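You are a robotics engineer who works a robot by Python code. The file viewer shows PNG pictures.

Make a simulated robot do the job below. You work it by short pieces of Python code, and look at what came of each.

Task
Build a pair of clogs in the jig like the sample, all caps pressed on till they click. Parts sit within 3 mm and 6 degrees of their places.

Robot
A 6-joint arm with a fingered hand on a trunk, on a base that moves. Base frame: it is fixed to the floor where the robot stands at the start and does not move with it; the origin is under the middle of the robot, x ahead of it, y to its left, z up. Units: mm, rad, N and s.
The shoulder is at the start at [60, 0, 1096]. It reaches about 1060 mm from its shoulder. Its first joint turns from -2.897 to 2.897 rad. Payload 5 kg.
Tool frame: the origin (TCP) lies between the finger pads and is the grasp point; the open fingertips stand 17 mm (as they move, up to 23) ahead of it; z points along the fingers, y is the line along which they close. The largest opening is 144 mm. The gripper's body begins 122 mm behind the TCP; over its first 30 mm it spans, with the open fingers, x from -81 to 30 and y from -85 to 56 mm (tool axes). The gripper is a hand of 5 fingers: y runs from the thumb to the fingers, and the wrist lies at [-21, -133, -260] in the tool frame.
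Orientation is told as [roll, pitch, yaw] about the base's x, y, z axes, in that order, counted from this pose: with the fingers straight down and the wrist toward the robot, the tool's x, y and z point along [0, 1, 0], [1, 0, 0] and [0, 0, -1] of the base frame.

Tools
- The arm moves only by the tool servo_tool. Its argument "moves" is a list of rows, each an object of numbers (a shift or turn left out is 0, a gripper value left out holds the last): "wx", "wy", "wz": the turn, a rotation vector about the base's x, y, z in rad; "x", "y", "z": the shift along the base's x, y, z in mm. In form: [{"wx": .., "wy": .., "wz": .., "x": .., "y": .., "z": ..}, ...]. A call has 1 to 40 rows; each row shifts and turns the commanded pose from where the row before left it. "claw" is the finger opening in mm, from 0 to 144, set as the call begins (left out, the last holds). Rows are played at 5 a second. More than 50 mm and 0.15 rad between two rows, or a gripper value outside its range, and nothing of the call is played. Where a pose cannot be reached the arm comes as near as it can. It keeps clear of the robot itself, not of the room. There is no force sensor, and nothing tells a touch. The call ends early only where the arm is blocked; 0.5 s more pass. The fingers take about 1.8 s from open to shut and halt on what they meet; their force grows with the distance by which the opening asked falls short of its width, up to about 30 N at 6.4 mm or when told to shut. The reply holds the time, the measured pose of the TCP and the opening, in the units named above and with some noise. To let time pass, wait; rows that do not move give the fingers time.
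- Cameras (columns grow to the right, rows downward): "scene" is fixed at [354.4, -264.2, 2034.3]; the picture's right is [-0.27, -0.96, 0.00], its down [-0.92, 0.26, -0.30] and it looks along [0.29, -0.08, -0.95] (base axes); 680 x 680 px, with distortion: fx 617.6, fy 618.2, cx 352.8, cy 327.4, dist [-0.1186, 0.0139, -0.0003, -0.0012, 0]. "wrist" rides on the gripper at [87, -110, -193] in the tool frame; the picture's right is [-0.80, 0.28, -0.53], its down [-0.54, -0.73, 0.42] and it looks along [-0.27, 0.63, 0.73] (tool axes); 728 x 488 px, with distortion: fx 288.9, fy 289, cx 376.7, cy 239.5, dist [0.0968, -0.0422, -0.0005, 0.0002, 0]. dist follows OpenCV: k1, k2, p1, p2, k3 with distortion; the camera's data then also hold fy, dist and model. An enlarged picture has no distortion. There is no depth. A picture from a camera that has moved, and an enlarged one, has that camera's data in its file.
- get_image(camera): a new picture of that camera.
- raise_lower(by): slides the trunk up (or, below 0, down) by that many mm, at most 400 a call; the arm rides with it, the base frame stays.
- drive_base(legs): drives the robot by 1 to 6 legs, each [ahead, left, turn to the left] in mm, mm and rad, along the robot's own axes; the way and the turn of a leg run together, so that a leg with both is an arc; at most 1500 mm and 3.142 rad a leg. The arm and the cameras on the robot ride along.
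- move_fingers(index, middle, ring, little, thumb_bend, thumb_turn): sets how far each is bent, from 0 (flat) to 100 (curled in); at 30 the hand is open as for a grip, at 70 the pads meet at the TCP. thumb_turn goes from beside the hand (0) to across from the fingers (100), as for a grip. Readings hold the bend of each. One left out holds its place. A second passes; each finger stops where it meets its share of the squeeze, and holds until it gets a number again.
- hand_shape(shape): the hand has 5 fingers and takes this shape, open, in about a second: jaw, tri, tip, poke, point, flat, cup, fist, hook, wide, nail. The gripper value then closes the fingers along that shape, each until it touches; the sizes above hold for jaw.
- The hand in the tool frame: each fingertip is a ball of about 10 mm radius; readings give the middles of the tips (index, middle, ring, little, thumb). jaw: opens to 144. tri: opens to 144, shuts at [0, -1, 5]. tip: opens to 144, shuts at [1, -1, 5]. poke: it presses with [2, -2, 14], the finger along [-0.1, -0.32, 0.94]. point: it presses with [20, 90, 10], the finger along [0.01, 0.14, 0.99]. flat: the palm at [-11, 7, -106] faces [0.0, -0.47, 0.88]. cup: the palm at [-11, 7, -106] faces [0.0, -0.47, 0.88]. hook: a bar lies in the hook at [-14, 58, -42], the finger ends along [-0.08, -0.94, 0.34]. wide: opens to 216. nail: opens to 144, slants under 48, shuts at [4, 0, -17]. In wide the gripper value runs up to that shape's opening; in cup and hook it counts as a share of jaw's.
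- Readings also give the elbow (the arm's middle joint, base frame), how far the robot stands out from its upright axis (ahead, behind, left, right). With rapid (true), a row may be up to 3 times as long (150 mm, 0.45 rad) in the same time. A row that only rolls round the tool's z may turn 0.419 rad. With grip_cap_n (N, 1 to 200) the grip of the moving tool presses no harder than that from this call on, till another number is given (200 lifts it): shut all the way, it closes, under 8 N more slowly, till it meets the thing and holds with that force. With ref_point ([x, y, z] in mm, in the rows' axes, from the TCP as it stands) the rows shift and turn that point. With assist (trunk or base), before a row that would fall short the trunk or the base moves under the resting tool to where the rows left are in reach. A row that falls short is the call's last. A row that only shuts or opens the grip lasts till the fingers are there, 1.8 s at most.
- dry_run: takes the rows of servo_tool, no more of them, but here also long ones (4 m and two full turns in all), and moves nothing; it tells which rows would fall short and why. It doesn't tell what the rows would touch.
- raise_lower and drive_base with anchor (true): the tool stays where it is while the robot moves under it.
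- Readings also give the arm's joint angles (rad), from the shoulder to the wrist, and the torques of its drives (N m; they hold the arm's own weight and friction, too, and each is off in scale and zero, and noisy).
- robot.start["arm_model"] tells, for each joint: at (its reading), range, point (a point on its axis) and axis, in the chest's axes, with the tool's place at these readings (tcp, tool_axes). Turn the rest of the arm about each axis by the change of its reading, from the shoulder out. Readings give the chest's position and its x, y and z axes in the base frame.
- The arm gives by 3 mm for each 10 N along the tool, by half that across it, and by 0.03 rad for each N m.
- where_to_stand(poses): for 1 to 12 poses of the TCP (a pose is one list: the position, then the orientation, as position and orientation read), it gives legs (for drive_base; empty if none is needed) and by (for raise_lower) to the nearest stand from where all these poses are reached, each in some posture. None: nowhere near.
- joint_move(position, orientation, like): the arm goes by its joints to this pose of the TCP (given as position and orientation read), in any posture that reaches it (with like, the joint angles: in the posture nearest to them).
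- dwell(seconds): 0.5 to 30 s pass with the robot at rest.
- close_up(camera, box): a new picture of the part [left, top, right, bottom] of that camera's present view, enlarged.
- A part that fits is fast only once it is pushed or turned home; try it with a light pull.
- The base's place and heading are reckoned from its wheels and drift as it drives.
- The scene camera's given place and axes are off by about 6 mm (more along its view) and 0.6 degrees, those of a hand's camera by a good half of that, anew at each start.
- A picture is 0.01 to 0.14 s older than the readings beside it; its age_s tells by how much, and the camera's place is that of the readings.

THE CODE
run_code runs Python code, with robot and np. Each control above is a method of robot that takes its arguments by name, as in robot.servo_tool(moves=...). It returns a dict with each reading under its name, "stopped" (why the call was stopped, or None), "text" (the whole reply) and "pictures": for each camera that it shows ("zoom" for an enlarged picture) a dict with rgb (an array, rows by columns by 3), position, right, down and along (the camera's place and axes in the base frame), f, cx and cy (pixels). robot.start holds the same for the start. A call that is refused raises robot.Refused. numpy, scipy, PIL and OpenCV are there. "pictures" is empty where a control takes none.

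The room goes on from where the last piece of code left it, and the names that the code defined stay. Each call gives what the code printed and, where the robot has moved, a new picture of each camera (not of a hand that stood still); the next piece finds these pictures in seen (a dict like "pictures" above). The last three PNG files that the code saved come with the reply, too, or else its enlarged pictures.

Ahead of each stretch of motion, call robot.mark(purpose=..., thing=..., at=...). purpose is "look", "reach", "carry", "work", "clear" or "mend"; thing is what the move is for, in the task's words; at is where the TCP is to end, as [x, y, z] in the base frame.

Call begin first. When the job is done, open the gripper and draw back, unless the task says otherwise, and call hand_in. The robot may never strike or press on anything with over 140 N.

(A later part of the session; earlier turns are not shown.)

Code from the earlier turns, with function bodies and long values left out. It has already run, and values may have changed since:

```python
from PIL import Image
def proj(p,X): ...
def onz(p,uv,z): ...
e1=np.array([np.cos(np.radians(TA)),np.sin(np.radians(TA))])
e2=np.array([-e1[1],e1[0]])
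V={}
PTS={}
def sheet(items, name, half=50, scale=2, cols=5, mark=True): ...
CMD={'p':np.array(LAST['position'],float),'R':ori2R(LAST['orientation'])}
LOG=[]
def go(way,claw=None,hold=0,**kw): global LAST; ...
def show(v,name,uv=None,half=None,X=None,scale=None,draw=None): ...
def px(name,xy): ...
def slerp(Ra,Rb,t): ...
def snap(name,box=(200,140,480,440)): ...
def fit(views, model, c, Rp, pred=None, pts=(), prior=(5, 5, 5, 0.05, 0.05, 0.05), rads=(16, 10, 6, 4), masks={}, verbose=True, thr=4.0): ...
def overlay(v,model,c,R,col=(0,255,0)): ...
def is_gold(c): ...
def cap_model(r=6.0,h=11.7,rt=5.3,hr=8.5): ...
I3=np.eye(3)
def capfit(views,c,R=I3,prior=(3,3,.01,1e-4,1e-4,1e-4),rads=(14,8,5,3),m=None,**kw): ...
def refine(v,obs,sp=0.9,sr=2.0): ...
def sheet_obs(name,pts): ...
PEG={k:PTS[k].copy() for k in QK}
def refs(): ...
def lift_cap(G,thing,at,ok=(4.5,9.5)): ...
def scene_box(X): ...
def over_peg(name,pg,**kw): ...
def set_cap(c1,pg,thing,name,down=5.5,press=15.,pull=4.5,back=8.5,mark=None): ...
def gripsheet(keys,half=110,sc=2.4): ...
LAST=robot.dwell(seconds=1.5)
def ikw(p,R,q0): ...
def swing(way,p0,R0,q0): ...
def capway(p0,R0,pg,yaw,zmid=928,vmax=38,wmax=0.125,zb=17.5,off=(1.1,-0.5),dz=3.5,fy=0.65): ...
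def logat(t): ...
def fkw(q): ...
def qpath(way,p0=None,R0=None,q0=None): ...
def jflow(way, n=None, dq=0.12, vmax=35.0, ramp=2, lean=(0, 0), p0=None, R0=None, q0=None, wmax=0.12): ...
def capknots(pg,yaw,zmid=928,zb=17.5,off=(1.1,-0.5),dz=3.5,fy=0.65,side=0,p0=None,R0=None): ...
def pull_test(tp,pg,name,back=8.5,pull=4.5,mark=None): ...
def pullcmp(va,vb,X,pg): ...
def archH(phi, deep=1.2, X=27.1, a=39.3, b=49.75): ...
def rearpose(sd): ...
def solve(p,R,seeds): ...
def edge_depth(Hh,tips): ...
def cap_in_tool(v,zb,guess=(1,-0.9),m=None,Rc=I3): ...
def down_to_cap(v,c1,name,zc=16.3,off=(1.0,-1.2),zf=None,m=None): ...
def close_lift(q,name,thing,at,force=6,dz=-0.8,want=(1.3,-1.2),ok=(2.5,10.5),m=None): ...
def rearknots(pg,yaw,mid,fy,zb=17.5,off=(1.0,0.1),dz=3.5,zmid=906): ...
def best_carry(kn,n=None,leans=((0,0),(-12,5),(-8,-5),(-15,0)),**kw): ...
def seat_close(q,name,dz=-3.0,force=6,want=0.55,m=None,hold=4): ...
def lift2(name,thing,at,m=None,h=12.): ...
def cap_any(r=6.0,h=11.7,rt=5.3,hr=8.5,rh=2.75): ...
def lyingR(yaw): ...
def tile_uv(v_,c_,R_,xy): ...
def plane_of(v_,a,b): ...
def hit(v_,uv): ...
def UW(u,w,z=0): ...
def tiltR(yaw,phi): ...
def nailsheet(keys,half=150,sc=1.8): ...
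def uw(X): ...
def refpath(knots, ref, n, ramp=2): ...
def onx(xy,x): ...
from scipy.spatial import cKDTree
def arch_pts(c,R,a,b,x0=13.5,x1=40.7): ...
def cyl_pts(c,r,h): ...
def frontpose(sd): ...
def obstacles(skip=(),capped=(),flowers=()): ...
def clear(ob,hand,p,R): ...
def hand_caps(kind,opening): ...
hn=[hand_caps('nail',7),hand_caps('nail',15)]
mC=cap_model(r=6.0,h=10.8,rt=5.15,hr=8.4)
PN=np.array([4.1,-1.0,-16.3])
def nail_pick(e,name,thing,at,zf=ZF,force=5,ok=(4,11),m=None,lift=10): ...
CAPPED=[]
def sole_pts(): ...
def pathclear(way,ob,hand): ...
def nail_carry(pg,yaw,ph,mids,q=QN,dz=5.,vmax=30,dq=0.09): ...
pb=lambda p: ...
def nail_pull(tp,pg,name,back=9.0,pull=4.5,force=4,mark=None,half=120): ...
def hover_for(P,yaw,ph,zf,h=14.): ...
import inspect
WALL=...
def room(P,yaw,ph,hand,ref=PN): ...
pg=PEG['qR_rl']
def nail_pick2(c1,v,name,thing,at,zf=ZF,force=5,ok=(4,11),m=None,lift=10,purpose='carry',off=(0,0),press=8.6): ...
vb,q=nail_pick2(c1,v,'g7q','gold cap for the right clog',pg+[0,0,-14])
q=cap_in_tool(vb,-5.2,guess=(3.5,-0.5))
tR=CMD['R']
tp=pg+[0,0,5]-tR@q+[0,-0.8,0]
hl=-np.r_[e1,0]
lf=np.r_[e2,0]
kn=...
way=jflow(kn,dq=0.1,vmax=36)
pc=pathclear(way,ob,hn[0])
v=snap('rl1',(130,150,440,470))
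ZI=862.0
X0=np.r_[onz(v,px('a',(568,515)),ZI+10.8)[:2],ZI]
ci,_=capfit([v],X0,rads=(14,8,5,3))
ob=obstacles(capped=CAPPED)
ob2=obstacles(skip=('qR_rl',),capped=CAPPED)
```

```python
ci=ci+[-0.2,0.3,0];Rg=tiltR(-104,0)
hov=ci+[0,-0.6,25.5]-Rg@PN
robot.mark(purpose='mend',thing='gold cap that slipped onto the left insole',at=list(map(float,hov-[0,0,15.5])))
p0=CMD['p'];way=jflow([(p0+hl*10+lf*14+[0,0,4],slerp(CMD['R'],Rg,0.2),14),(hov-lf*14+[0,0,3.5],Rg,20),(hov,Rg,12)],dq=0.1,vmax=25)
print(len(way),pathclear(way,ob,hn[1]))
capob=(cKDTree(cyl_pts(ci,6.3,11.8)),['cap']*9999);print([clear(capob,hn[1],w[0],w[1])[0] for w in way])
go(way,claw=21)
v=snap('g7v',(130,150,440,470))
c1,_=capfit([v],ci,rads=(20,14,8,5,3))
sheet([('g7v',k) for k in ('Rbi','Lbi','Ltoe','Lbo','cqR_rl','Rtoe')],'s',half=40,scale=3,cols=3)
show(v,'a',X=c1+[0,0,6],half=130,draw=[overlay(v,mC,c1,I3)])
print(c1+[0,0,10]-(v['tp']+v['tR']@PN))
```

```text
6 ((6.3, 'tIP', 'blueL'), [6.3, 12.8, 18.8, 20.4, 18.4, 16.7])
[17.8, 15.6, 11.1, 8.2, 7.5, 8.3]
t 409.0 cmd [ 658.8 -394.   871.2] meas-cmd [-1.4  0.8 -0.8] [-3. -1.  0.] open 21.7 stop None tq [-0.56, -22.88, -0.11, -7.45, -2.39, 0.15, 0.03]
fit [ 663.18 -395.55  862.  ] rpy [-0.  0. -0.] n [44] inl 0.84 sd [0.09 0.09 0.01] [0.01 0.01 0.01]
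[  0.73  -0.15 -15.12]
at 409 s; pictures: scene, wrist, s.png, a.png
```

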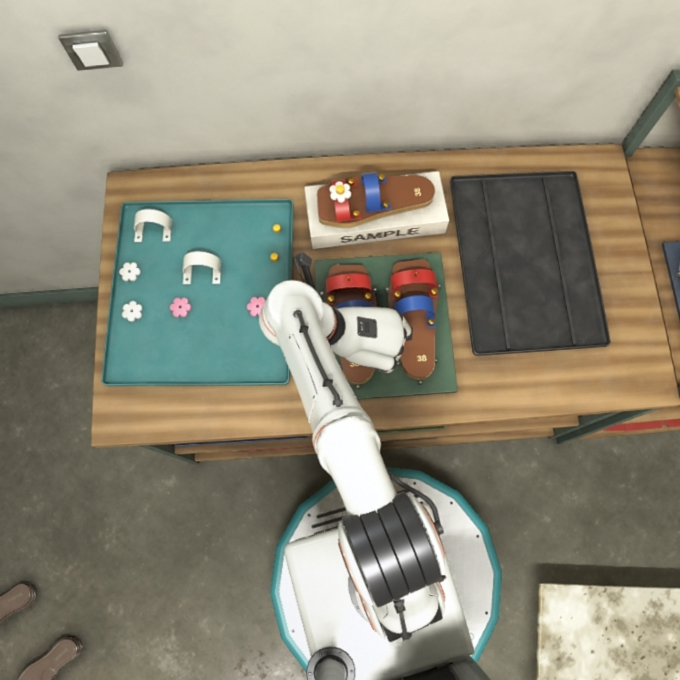

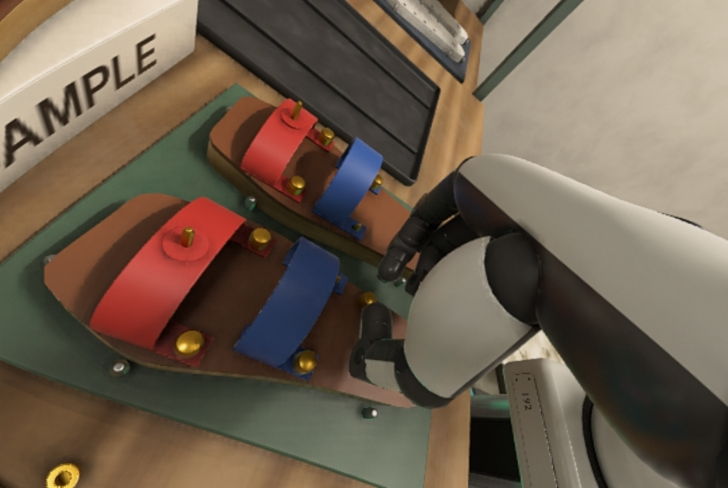

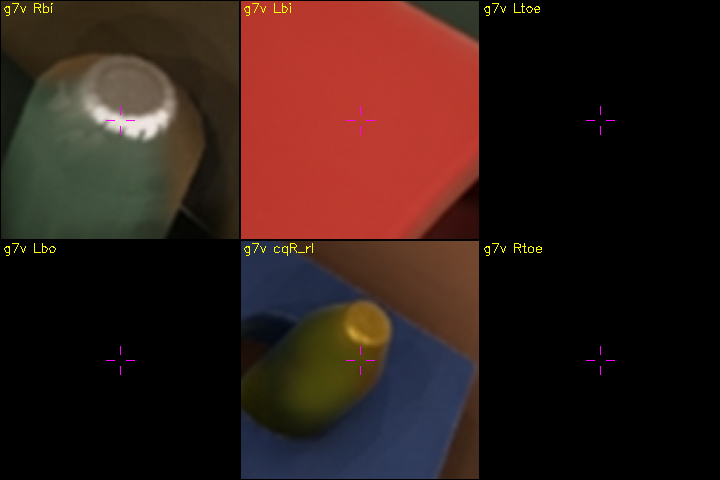

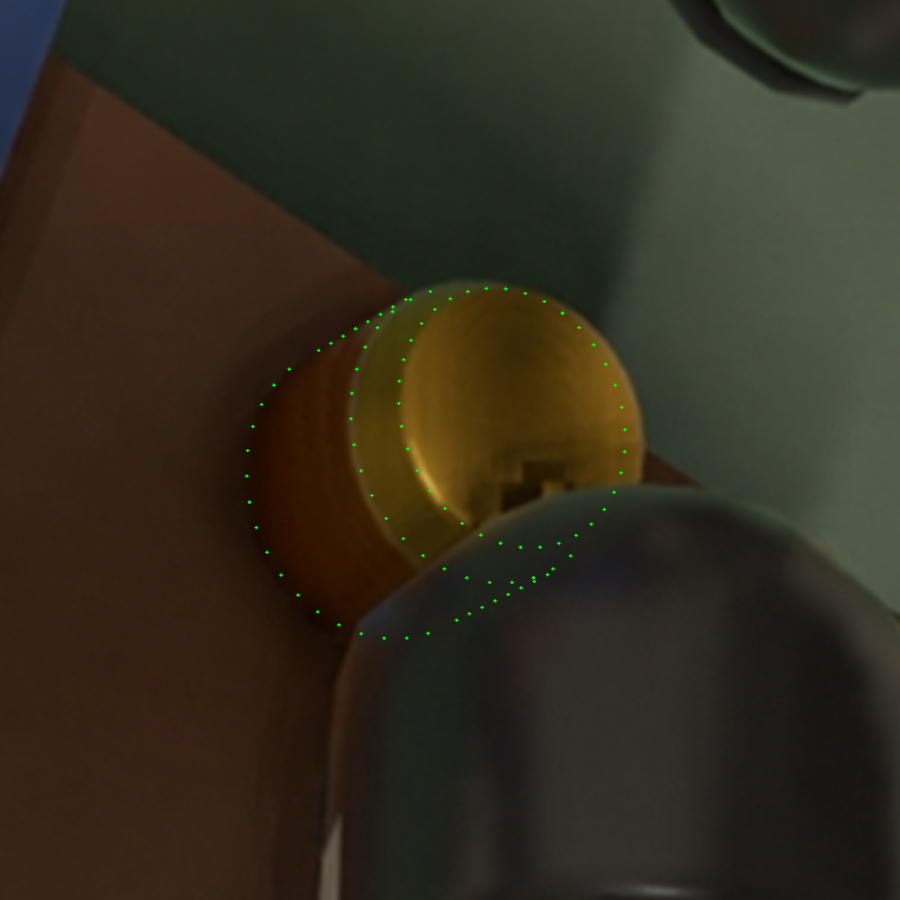

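```python
refine(v,sheet_obs('s',[(131,86),(368,323)]));c1,_=capfit([v],ci,rads=(20,14,8,5,3))
d=c1-(v['tp']+v['tR']@PN);print(d);G=CMD['p']+[d[0],d[1],0];G[2]=ZI+8.3-(CMD['R']@PN)[2]
r=go([(G+[0,0,10],None,5),(G+[0,0,3],None,3),(G,None,1.5)])
if LOG[-1][3][2]<0.6: r=go([(CMD['p']+[0,0,-1.4],None,1.5)])
r=go([],claw=0,grip_cap_n=5,hold=4);print(r['fingertips'][0],r['fingertips'][4])
snap('g7va',(310,250,440,350));nailsheet(['g7va','g8pa','q2a','q2b'])
```

```text
view g7v true-cmd [-0.73  0.25 -1.13] res 0.8
fit [ 663.43 -393.53  862.  ] rpy [-0.  0. -0.] n [48] inl 0.81 sd [0.09 0.08 0.01] [0.01 0.01 0.01]
[  1.12   0.19 -24.37]
t 410.9 cmd [ 660.  -393.8  854. ] meas-cmd [-1.1  0.3 -0.5] [ 1. -2.  2.] open 21.7 stop None tq [-0.97, -22.51, 0.13, -7.32, -2.33, 0.29, 0.05]
t 411.4 cmd [ 660.  -393.8  852.6] meas-cmd [-0.7  1.5  1.1] [ 1. -4.  2.] open 21.3 stop None tq [-1.25, -21.75, 0.26, -6.59, -1.82, 0.41, -0.03]
t 413.1 cmd [ 660.  -393.8  852.6] meas-cmd [-2.9 -0.2  0.9] [ 1. -4.  2.] open 9.8 stop None tq [-1.77, -21.22, -0.03, -7.23, -1.74, 0.21, 0.09]
[4.4, 15.8, -15.5] [3.2, -16.6, -19.8]
at 413 s; pictures: scene, wrist, cmp.png
```

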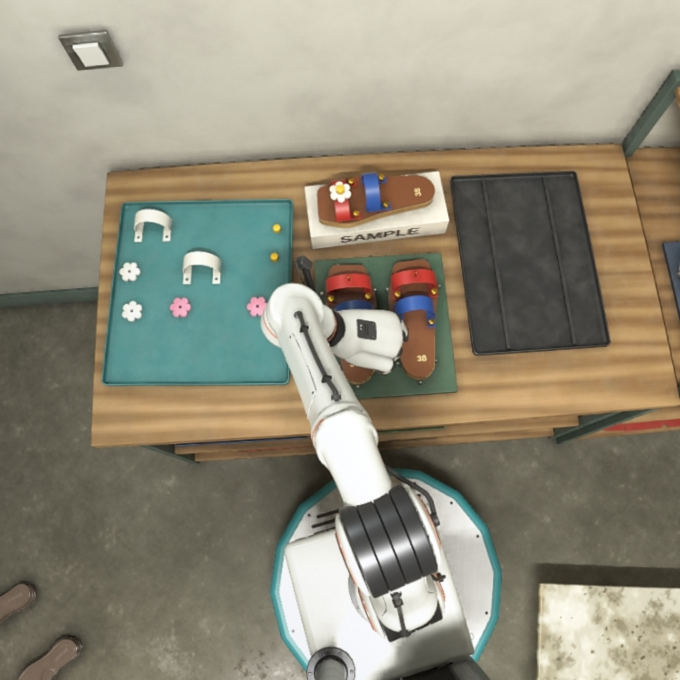

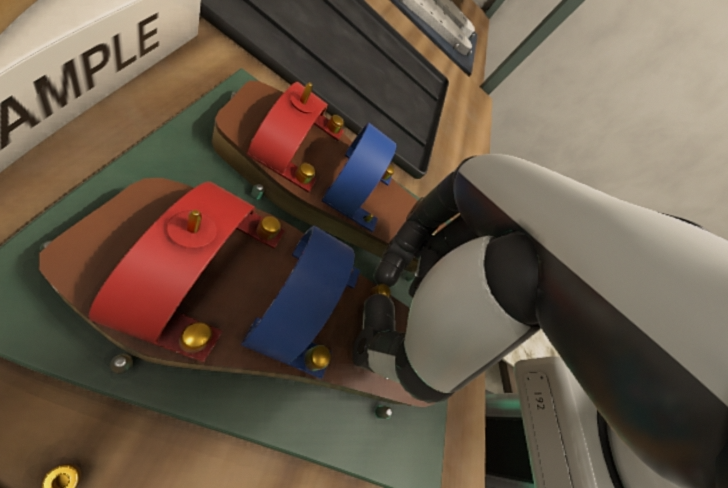

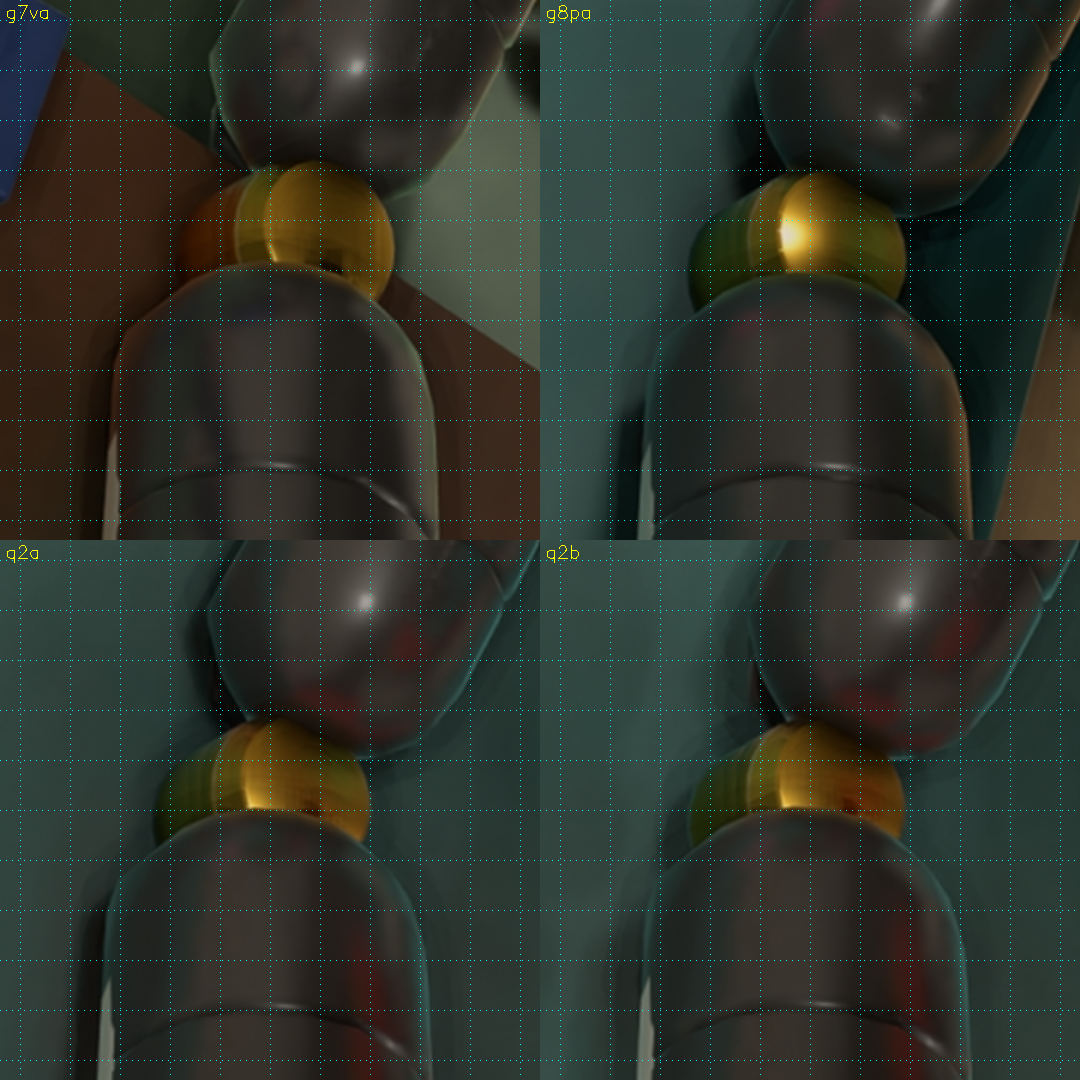

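```python
pg=PEG['qR_rl'];ob=obstacles(skip=('qR_rl',),capped=CAPPED)
tR=tiltR(-104,-1);q=np.array([3.9,-0.3,-8.5]);tp=pg+[0,0,6]-tR@q+[0.5,-0.3,0.8]
robot.mark(purpose='carry',thing='gold cap for the right clog',at=list(map(float,tp-[0,0,14])))
p0=CMD['p'];way=jflow([(p0+[0,0,12],CMD['R'],8),(p0-lf*14+[0,0,22],CMD['R'],16),(tp+hl*9+lf*12+[0,0,3],tR,22),(tp,tR,10)],dq=0.1,vmax=25)
pc=pathclear(way,ob,hn[0]);print(len(way),pc)
go(way)
v=snap('rl2',(130,150,440,470))
sheet([('rl2',k) for k in ('Rbi','Lbi','Rhi','Lhi','cqL_rr','Rtoe')],'s',half=40,scale=3,cols=3)
snap('rl2g',(310,250,440,350));nailsheet(['g7va','rl2g']);print(LAST['fingertips'])
```

```text
8 ((0.9, 'idist', 'sole'), [0.9, 7.6, 17.1, 19.9, 16.7, 8.2, 4.2, 3.0])
t 415.2 cmd [ 677.4 -457.5  870.6] meas-cmd [-1.7 -0.3 -0.5] [-4.  1. -5.] open 8.8 stop None tq [-2.69, -24.83, -0.09, -8.4, -2.73, 0.05, 0.12]
[[3.6, 14.1, -16.1], [-11.2, -4.7, -81.2], [-36.2, -6.9, -90.9], [-52.0, -9.1, -98.8], [2.8, -16.7, -18.3]]
at 415 s; pictures: scene, wrist, s.png, cmp.png
```

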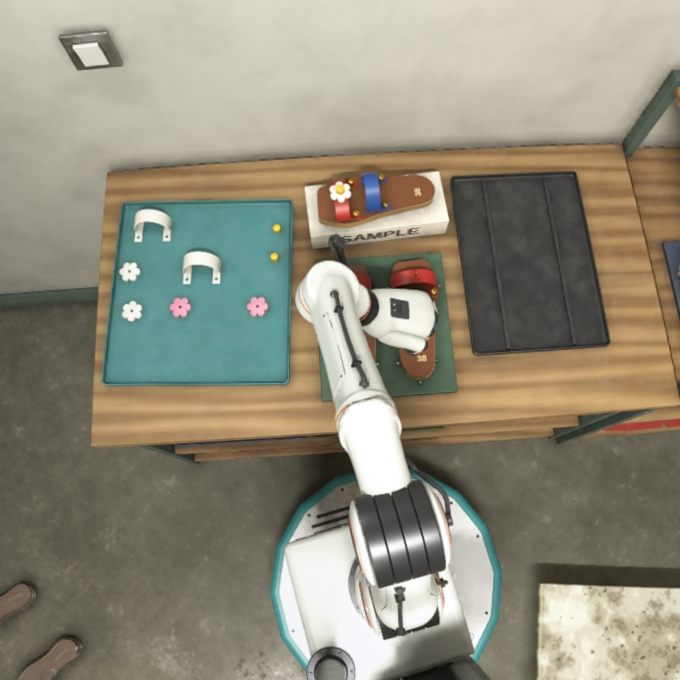

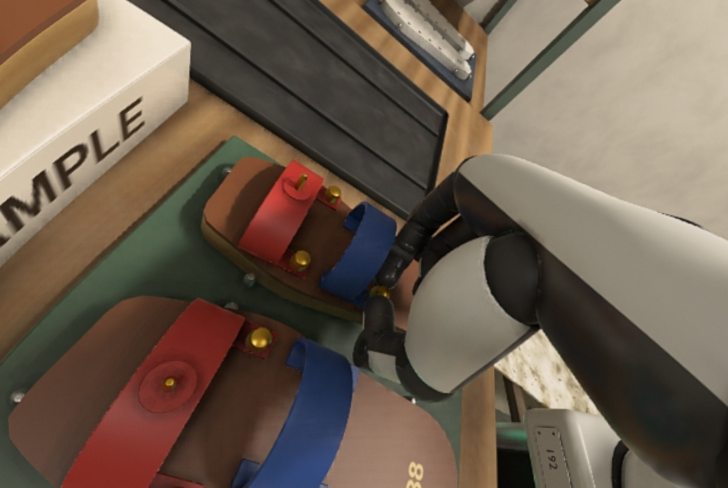

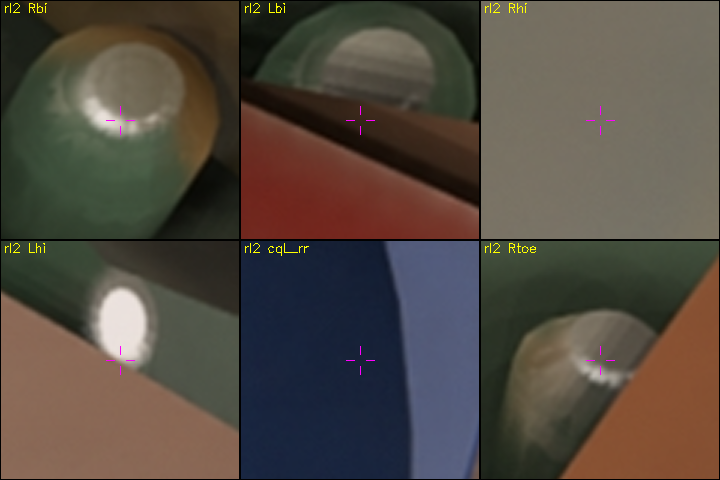

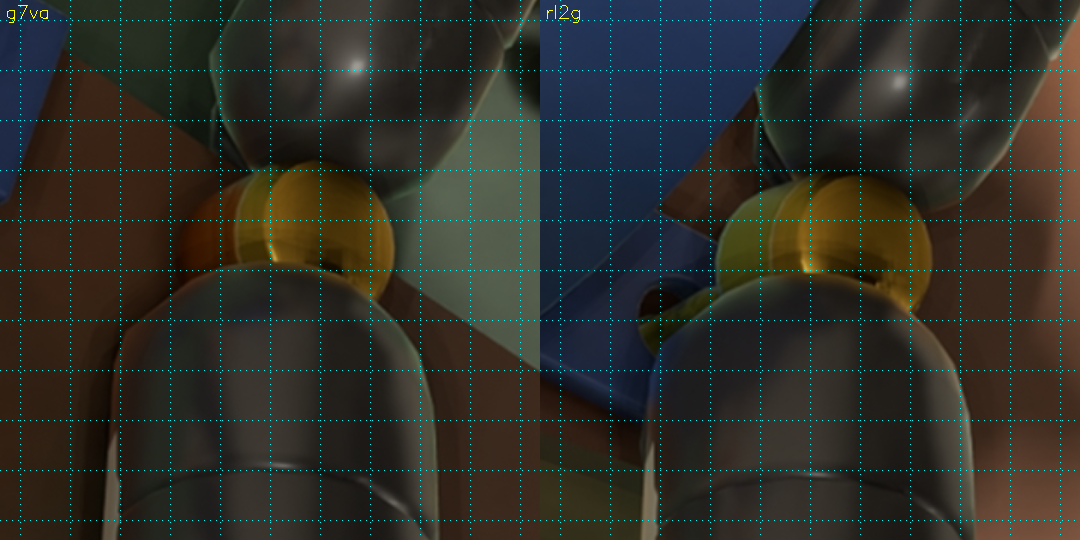

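```python
refine(v,sheet_obs('s',[(138,79),(378,66),(122,323),(617,339)]))
mC2=cap_model if False else None
for zb in (-6.3,-7.3,-8.3,-9.3):
    c0=v['tp']+v['tR']@[3.,0,zb]
    c,Rc=fit([v],mC,c0,I3,is_gold,prior=(3,3,.01,.1,.1,1e-4),rads=(14,8,5,3),thr=2.5,verbose=False)
    print(zb,(v['tR'].T@(c-v['tp'])).round(2),(v['tR'].T@Rc[:,2]).round(2),(c-pg).round(2),cap_in_tool(v,zb,guess=(3,0)).round(2))
show(v,'a',X=pg+[0,0,8],half=130,draw=[pb(pg),overlay(v,mC,c,Rc)])
```

```text
view rl2 true-cmd [-0.27  0.4  -0.6 ] res 1.8
-6.3 [ 2.57  2.41 -6.3 ] [-0.02 -0.12 -0.99] [-1.67 -2.2   3.98] [ 2.39  0.93 -6.31]
-7.3 [ 3.02  1.78 -7.29] [-0.02 -0.12 -0.99] [-1.09 -1.69  4.98] [ 2.78  0.62 -7.3 ]
-8.3 [ 3.4   1.2  -8.29] [-0.01 -0.13 -0.99] [-0.6  -1.22  5.98] [ 3.2   0.16 -8.3 ]
-9.3 [ 3.84 -0.38 -9.29] [-0.06  0.08 -1.  ] [0.2  0.22 6.98] [ 3.31 -0.08 -9.3 ]
at 415 s; pictures: a.png
```

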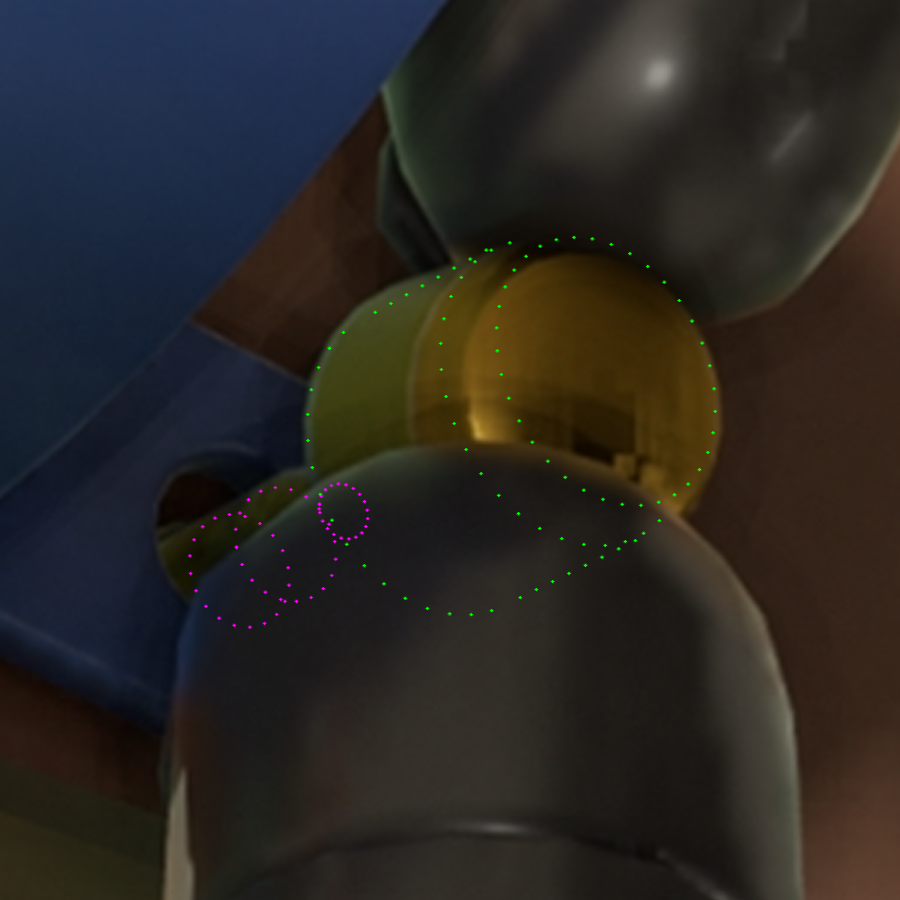

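```python
tp=CMD['p']+[0.5,0.8,-6.2]
r=go([(tp+[0,0,2.0],None,2.5),(tp+[0,-0.3,-5.3],None,1.6)]);print(r['fingertips'][0],r['fingertips'][4])
snap('rl3g',(310,250,440,350));nailsheet(['rl2g','rl3g'])
```

```text
t 417.0 cmd [ 677.9 -457.   859.1] meas-cmd [-0.3  1.1 -0.1] [-5.  4. -5.] open 8.7 stop None tq [-1.45, -23.71, -0.06, -7.31, -2.2, 0.18, 0.12]
[3.6, 14.1, -16.1] [3.0, -17.7, -19.4]
at 417 s; pictures: scene, wrist, cmp.png
```

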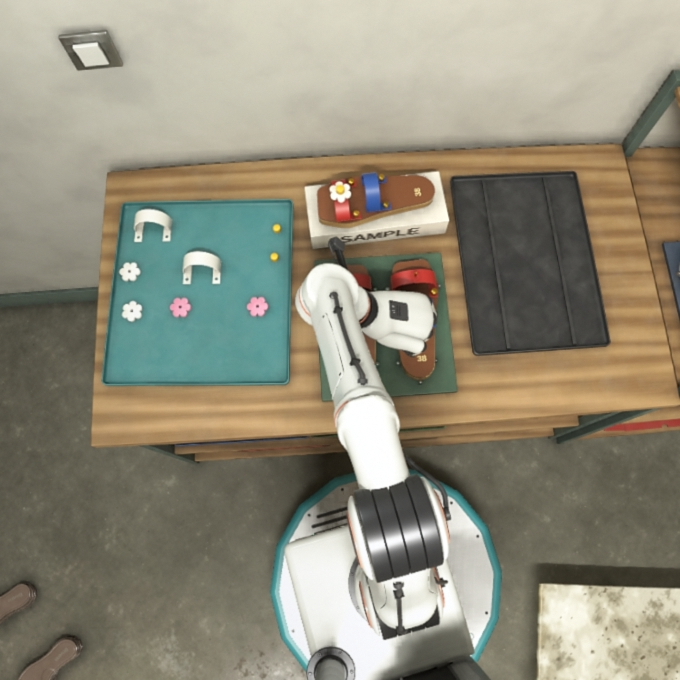

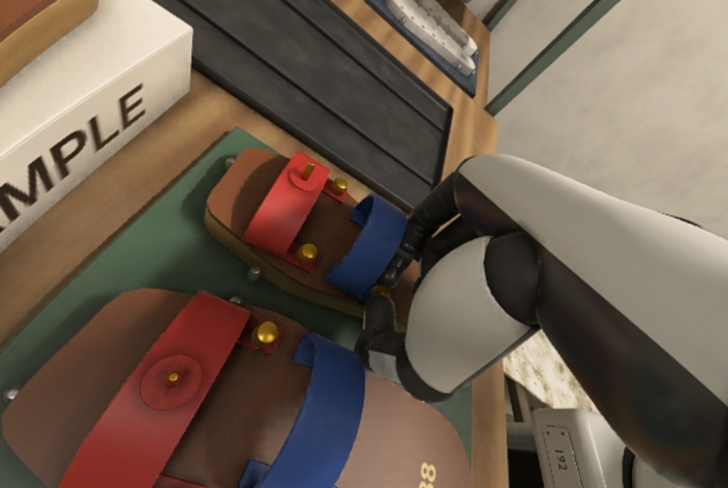

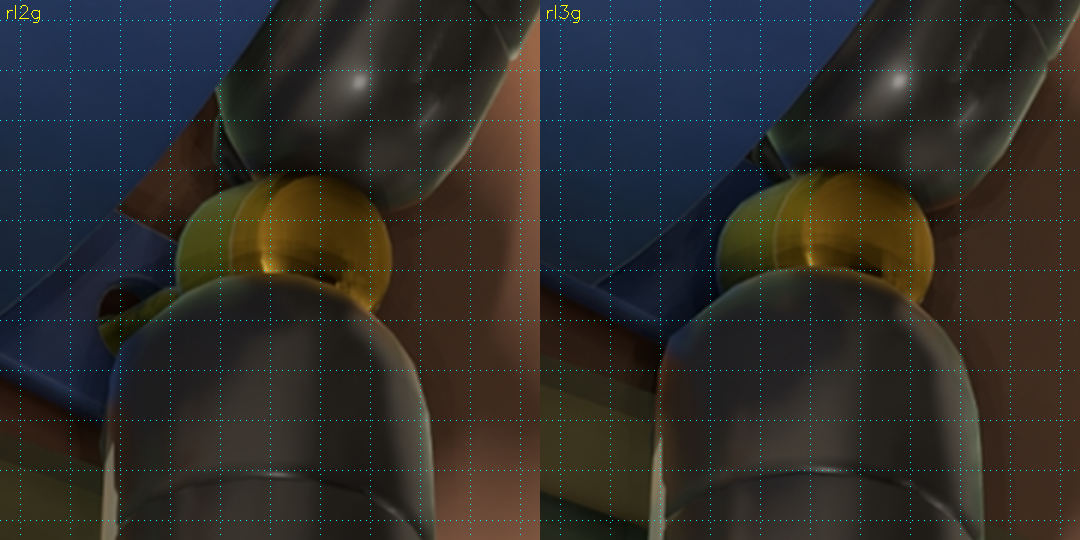

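```python
robot.mark(purpose='work',thing='gold cap on the right clog',at=list(map(float,tp+[0,0,-8.5])))
tp=tp+[0,-0.3,0]
r=go([(tp+[0,0,-15.0],None,1.6)],grip_cap_n=20,hold=1);print(r['fingertips'][0],r['fingertips'][4])
v=snap('rl4',(130,150,440,470))
sheet([('rl4',k) for k in ('Rbi','Lbi','Rhi','Lhi','cqL_rr','Rtoe')],'s',half=40,scale=3,cols=3)
snap('rl4g',(310,250,440,350));nailsheet(['rl3g','rl4g'])
```

```text
t 418.7 cmd [ 677.9 -457.   849.4] meas-cmd [-1.   0.8  7.1] [-9. -8. -8.] open 10.0 stop None tq [-1.94, -16.11, 0.57, -3.84, -0.1, -0.25, -0.14]
[5.2, 11.4, -18.0] [3.4, -13.9, -19.2]
at 419 s; pictures: scene, wrist, s.png, cmp.png
```

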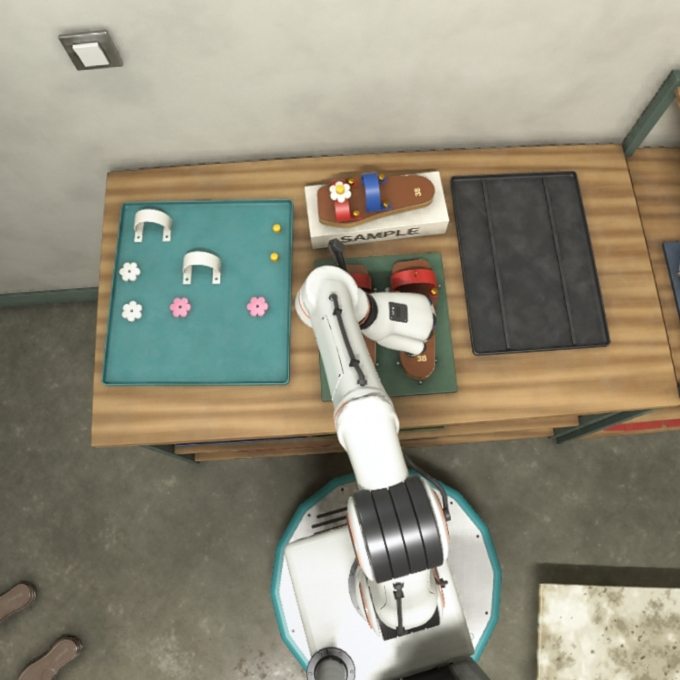

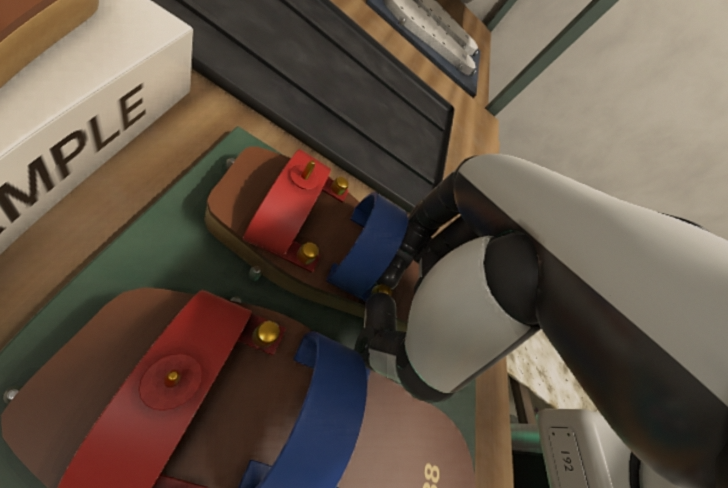

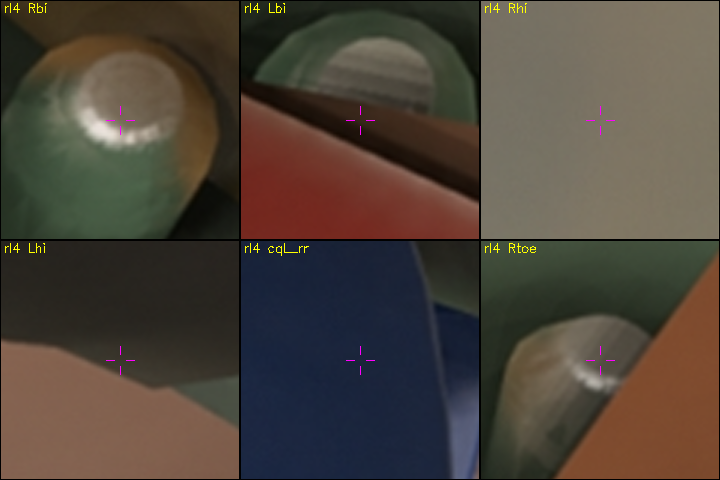

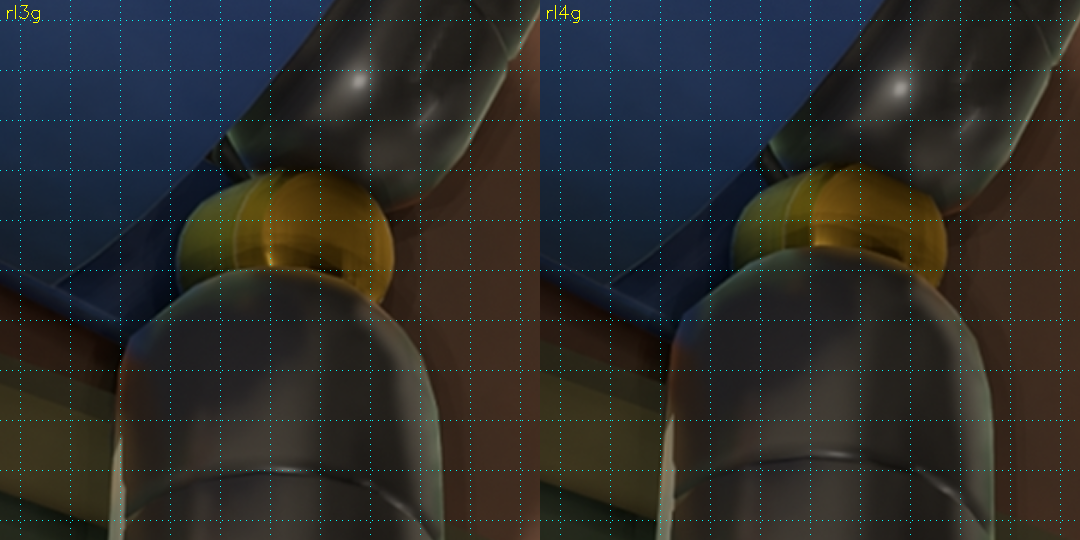

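```python
refine(v,sheet_obs('s',[(131,88),(376,76),(612,343)]))
mC2=cap_model(r=6.2,h=11.0,rt=5.4,hr=8.6)
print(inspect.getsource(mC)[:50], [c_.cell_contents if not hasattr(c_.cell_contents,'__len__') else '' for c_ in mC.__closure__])
c,Rc=fit([v],mC,pg+[0,0,-7],I3,is_gold,prior=(.4,.4,3,1e-4,1e-4,1e-4),rads=(14,8,5,3),thr=2.5);print(c-pg)
cb,Rb=rearpose('R');print(cb,Rb)
a=show(v,None,X=pg+[0,0,-3],half=130,scale=2.2,draw=[overlay(v,mC,pg+[0,0,-8.5],I3)])
b=show(v,None,X=pg+[0,0,-3],half=130,scale=2.2,draw=[overlay(v,mC,c,I3)])
v2=V['rl2'];tab=np.array([pg+[0,0,-8.2]+x*Rb[:,0]+y*Rb[:,1] for x in np.arange(-10,40,1.) for y in (-7,7)])
c_=show(v2,None,X=pg+[0,0,-3],half=130,scale=2.2,draw=[(tab,(255,0,255)),pb(pg)]);d_=show(v,None,X=pg+[0,0,-3],half=130,scale=2.2,draw=[(tab,(255,0,255))])
Image.fromarray((255*(np.vstack([np.hstack([a,b]),np.hstack([c_,d_])])/255.)**0.7).astype(np.uint8)).save('a.png')
```

```text
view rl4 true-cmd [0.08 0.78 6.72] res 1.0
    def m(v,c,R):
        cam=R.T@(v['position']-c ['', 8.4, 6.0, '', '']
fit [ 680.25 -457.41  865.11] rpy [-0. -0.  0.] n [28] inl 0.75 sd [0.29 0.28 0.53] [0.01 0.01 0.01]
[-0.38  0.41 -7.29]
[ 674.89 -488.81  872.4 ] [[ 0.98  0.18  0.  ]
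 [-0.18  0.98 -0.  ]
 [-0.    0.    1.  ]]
at 419 s; pictures: a.png
```

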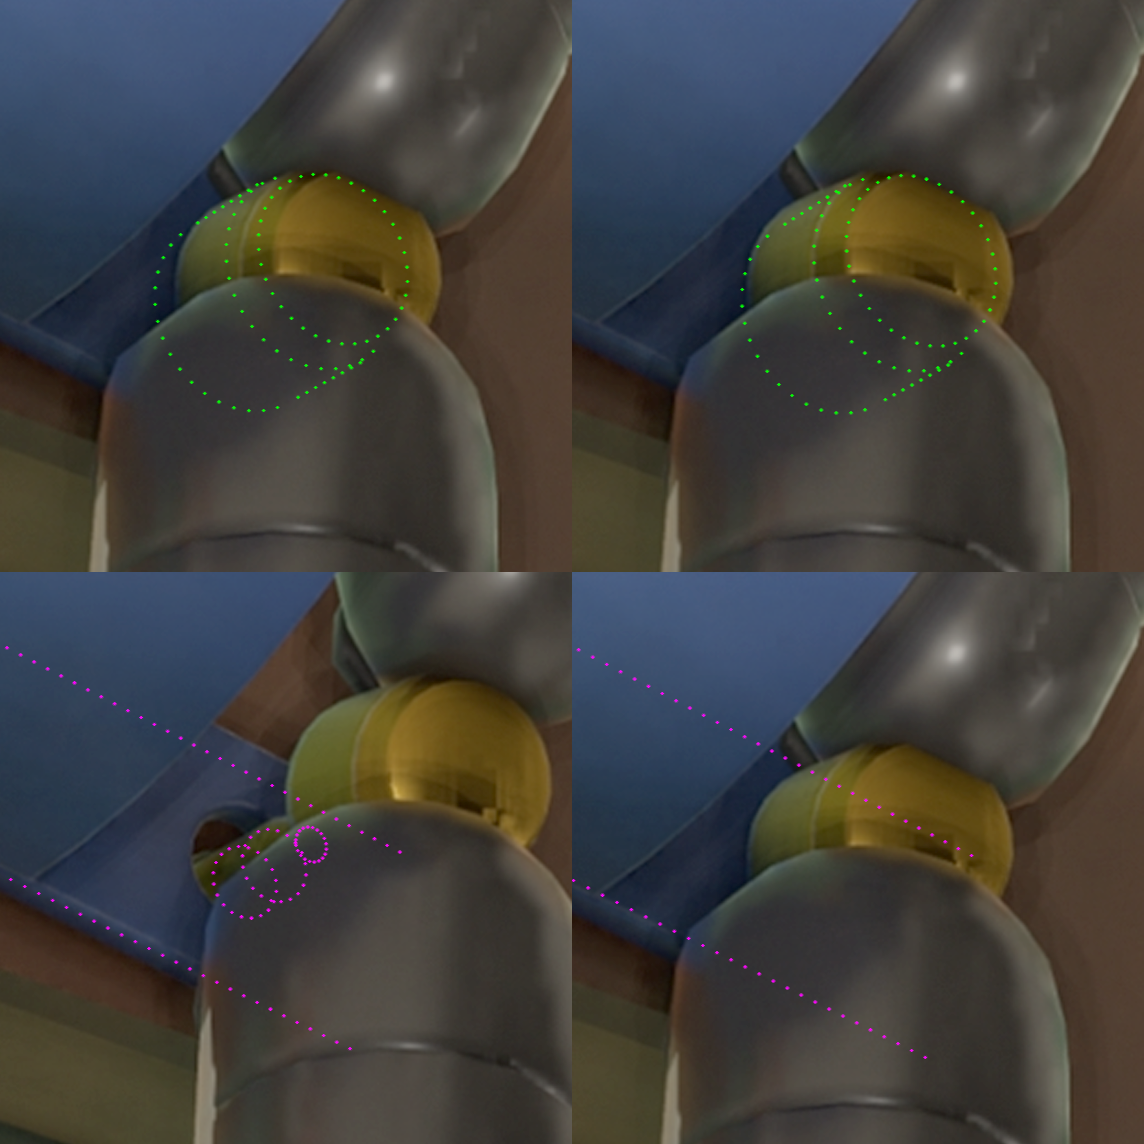

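```python
base=CMD['p']+CMD['R'][:,0]*-0.8;base[2]=862.3
r=go([(np.r_[CMD['p'][:2],857.2],None,3.)],grip_cap_n=4)
r=go([],claw=14,hold=1)
r=go([(base,None,2.5)])
snap('rl5g',(310,250,440,350))
r=go([],claw=0,grip_cap_n=5,hold=2);print(r['fingertips'][0],r['fingertips'][4])
snap('rl6g',(310,250,440,350));nailsheet(['rl4g','rl5g','rl6g','q3'])
```

```text
t 419.8 cmd [ 677.9 -457.   857.2] meas-cmd [-1.1 -0.3  1.9] [-6. -0. -4.] open 7.8 stop None tq [-1.58, -20.82, 0.2, -7.28, -1.68, 0.24, -0.11]
t 420.9 cmd [ 677.9 -457.   857.2] meas-cmd [-1.5 -0.4 -0.7] [-6. -0. -5.] open 12.8 stop None tq [-1.19, -23.25, 0.67, -7.76, -2.41, 0.17, -0.05]
t 422.0 cmd [ 677.1 -456.8  862.3] meas-cmd [-1.   0.6 -1.4] [-6. -0. -5.] open 14.2 stop None tq [-1.62, -23.35, 0.46, -8.25, -2.48, 0.21, 0.16]
t 423.3 cmd [ 677.1 -456.8  862.3] meas-cmd [-1.1  0.5 -1.4] [-6.  2. -5.] open 6.4 stop None tq [-2.37, -24.8, 0.76, -7.9, -2.26, 0.11, 0.06]
[5.0, 12.7, -14.6] [3.0, -15.2, -18.3]
at 423 s; pictures: scene, wrist, cmp.png
```

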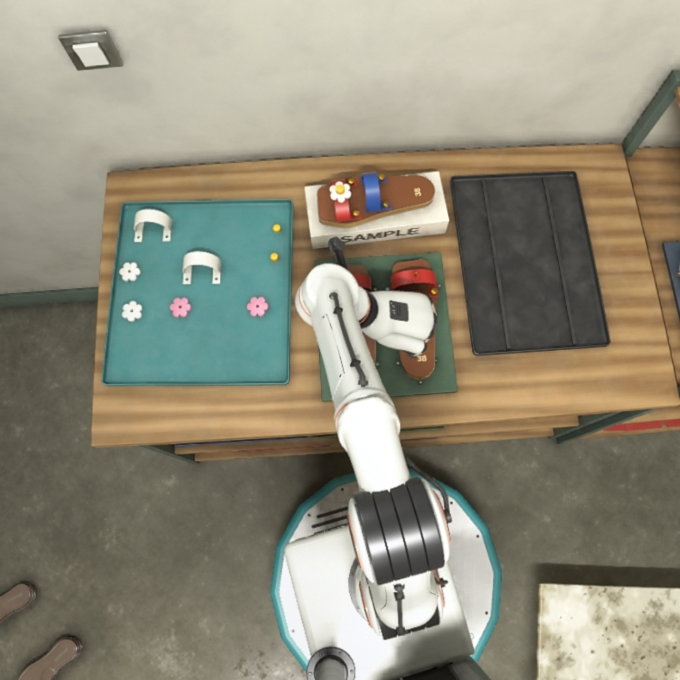

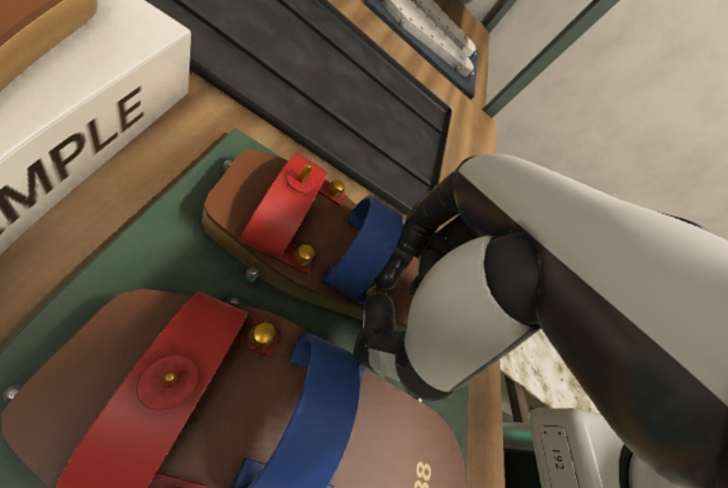

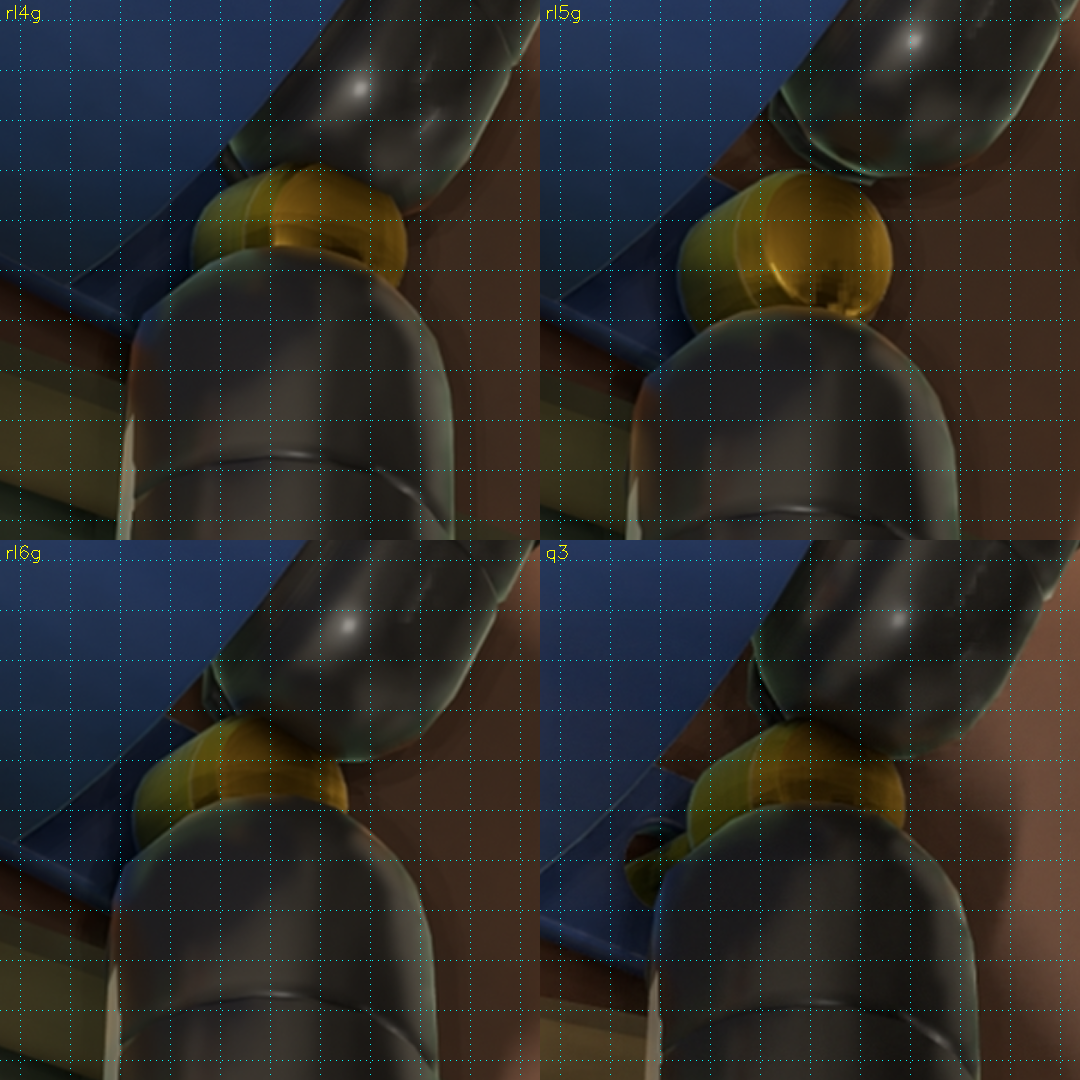

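```python
b2=CMD['p']+CMD['R'][:,0]*0.3
r=go([(np.r_[b2[:2],852.6],None,1.7)],grip_cap_n=20,hold=1);print(r['fingertips'][0],r['fingertips'][4])
v=snap('rl7',(130,150,440,470))
sheet([('rl7',k) for k in ('Rbi','Lbi','Rtoe')],'s',half=40,scale=3,cols=3)
snap('rl7g',(310,250,440,350));nailsheet(['rl6g','rl7g'])
```

```text
t 424.8 cmd [ 677.4 -456.9  852.6] meas-cmd [-2.7 -1.   5.6] [-6. -4. -6.] open 8.1 stop None tq [-2.34, -16.69, 0.56, -4.37, -0.02, -0.28, -0.12]
[4.2, 12.1, -17.1] [2.7, -13.9, -19.6]
at 425 s; pictures: scene, wrist, s.png, cmp.png
```

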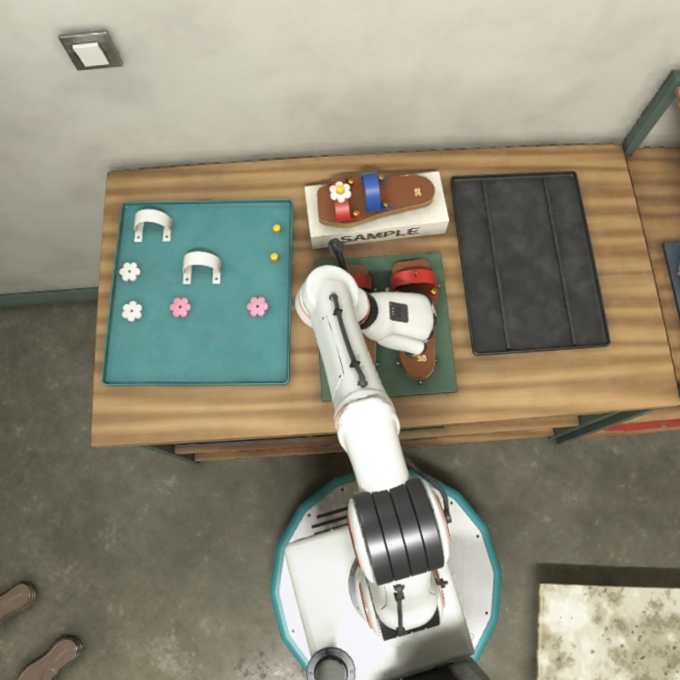

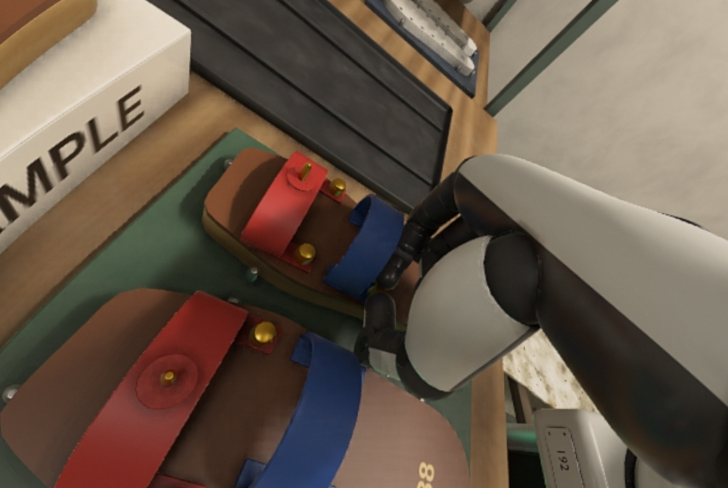

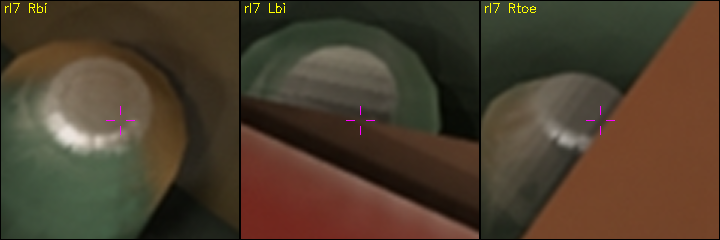

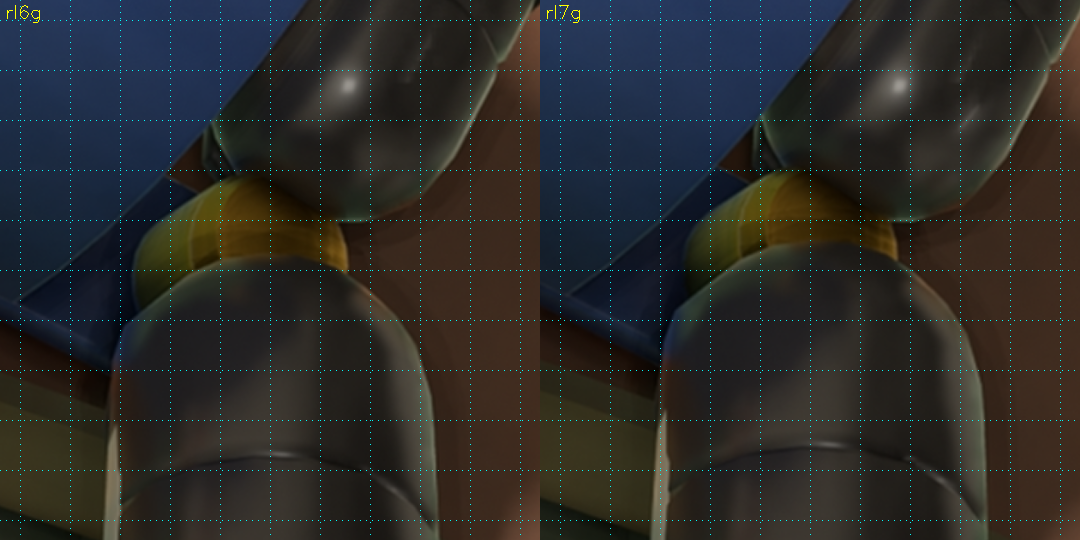

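```python
refine(v,sheet_obs('s',[(100,94),(341,83),(578,103)]))
c,Rc=fit([v],mC,pg+[0,0,-8],I3,is_gold,prior=(.4,.4,3,1e-4,1e-4,1e-4),rads=(14,8,5,3),thr=2.5);print(c-pg)
# tab corner features as depth-true references
ims=[]
for k in ('rl2','rl4','rl7'):
    v_=V[k];ims.append(show(v_,None,X=pg+[4,0,-6],half=130,scale=2.2,draw=[overlay(v_,mC,pg+[0,0,-8.5],I3),(tab,(255,0,255))]))
v_=V['rl5g'];ims.append(show(v_,None,X=pg+[4,0,-6],half=130,scale=2.2,draw=[overlay(v_,mC,pg+[0,0,-8.5],I3),(tab,(255,0,255))]))
Image.fromarray((255*(np.vstack([np.hstack(ims[:2]),np.hstack(ims[2:])])/255.)**0.6).astype(np.uint8)).save('a.png')
```

```text
view rl7 true-cmd [-0.77  1.37  7.3 ] res 1.2
fit [ 680.39 -457.57  865.32] rpy [-0. -0.  0.] n [29] inl 0.83 sd [0.29 0.28 0.54] [0.01 0.01 0.01]
[-0.23  0.26 -7.08]
at 425 s; pictures: a.png
```

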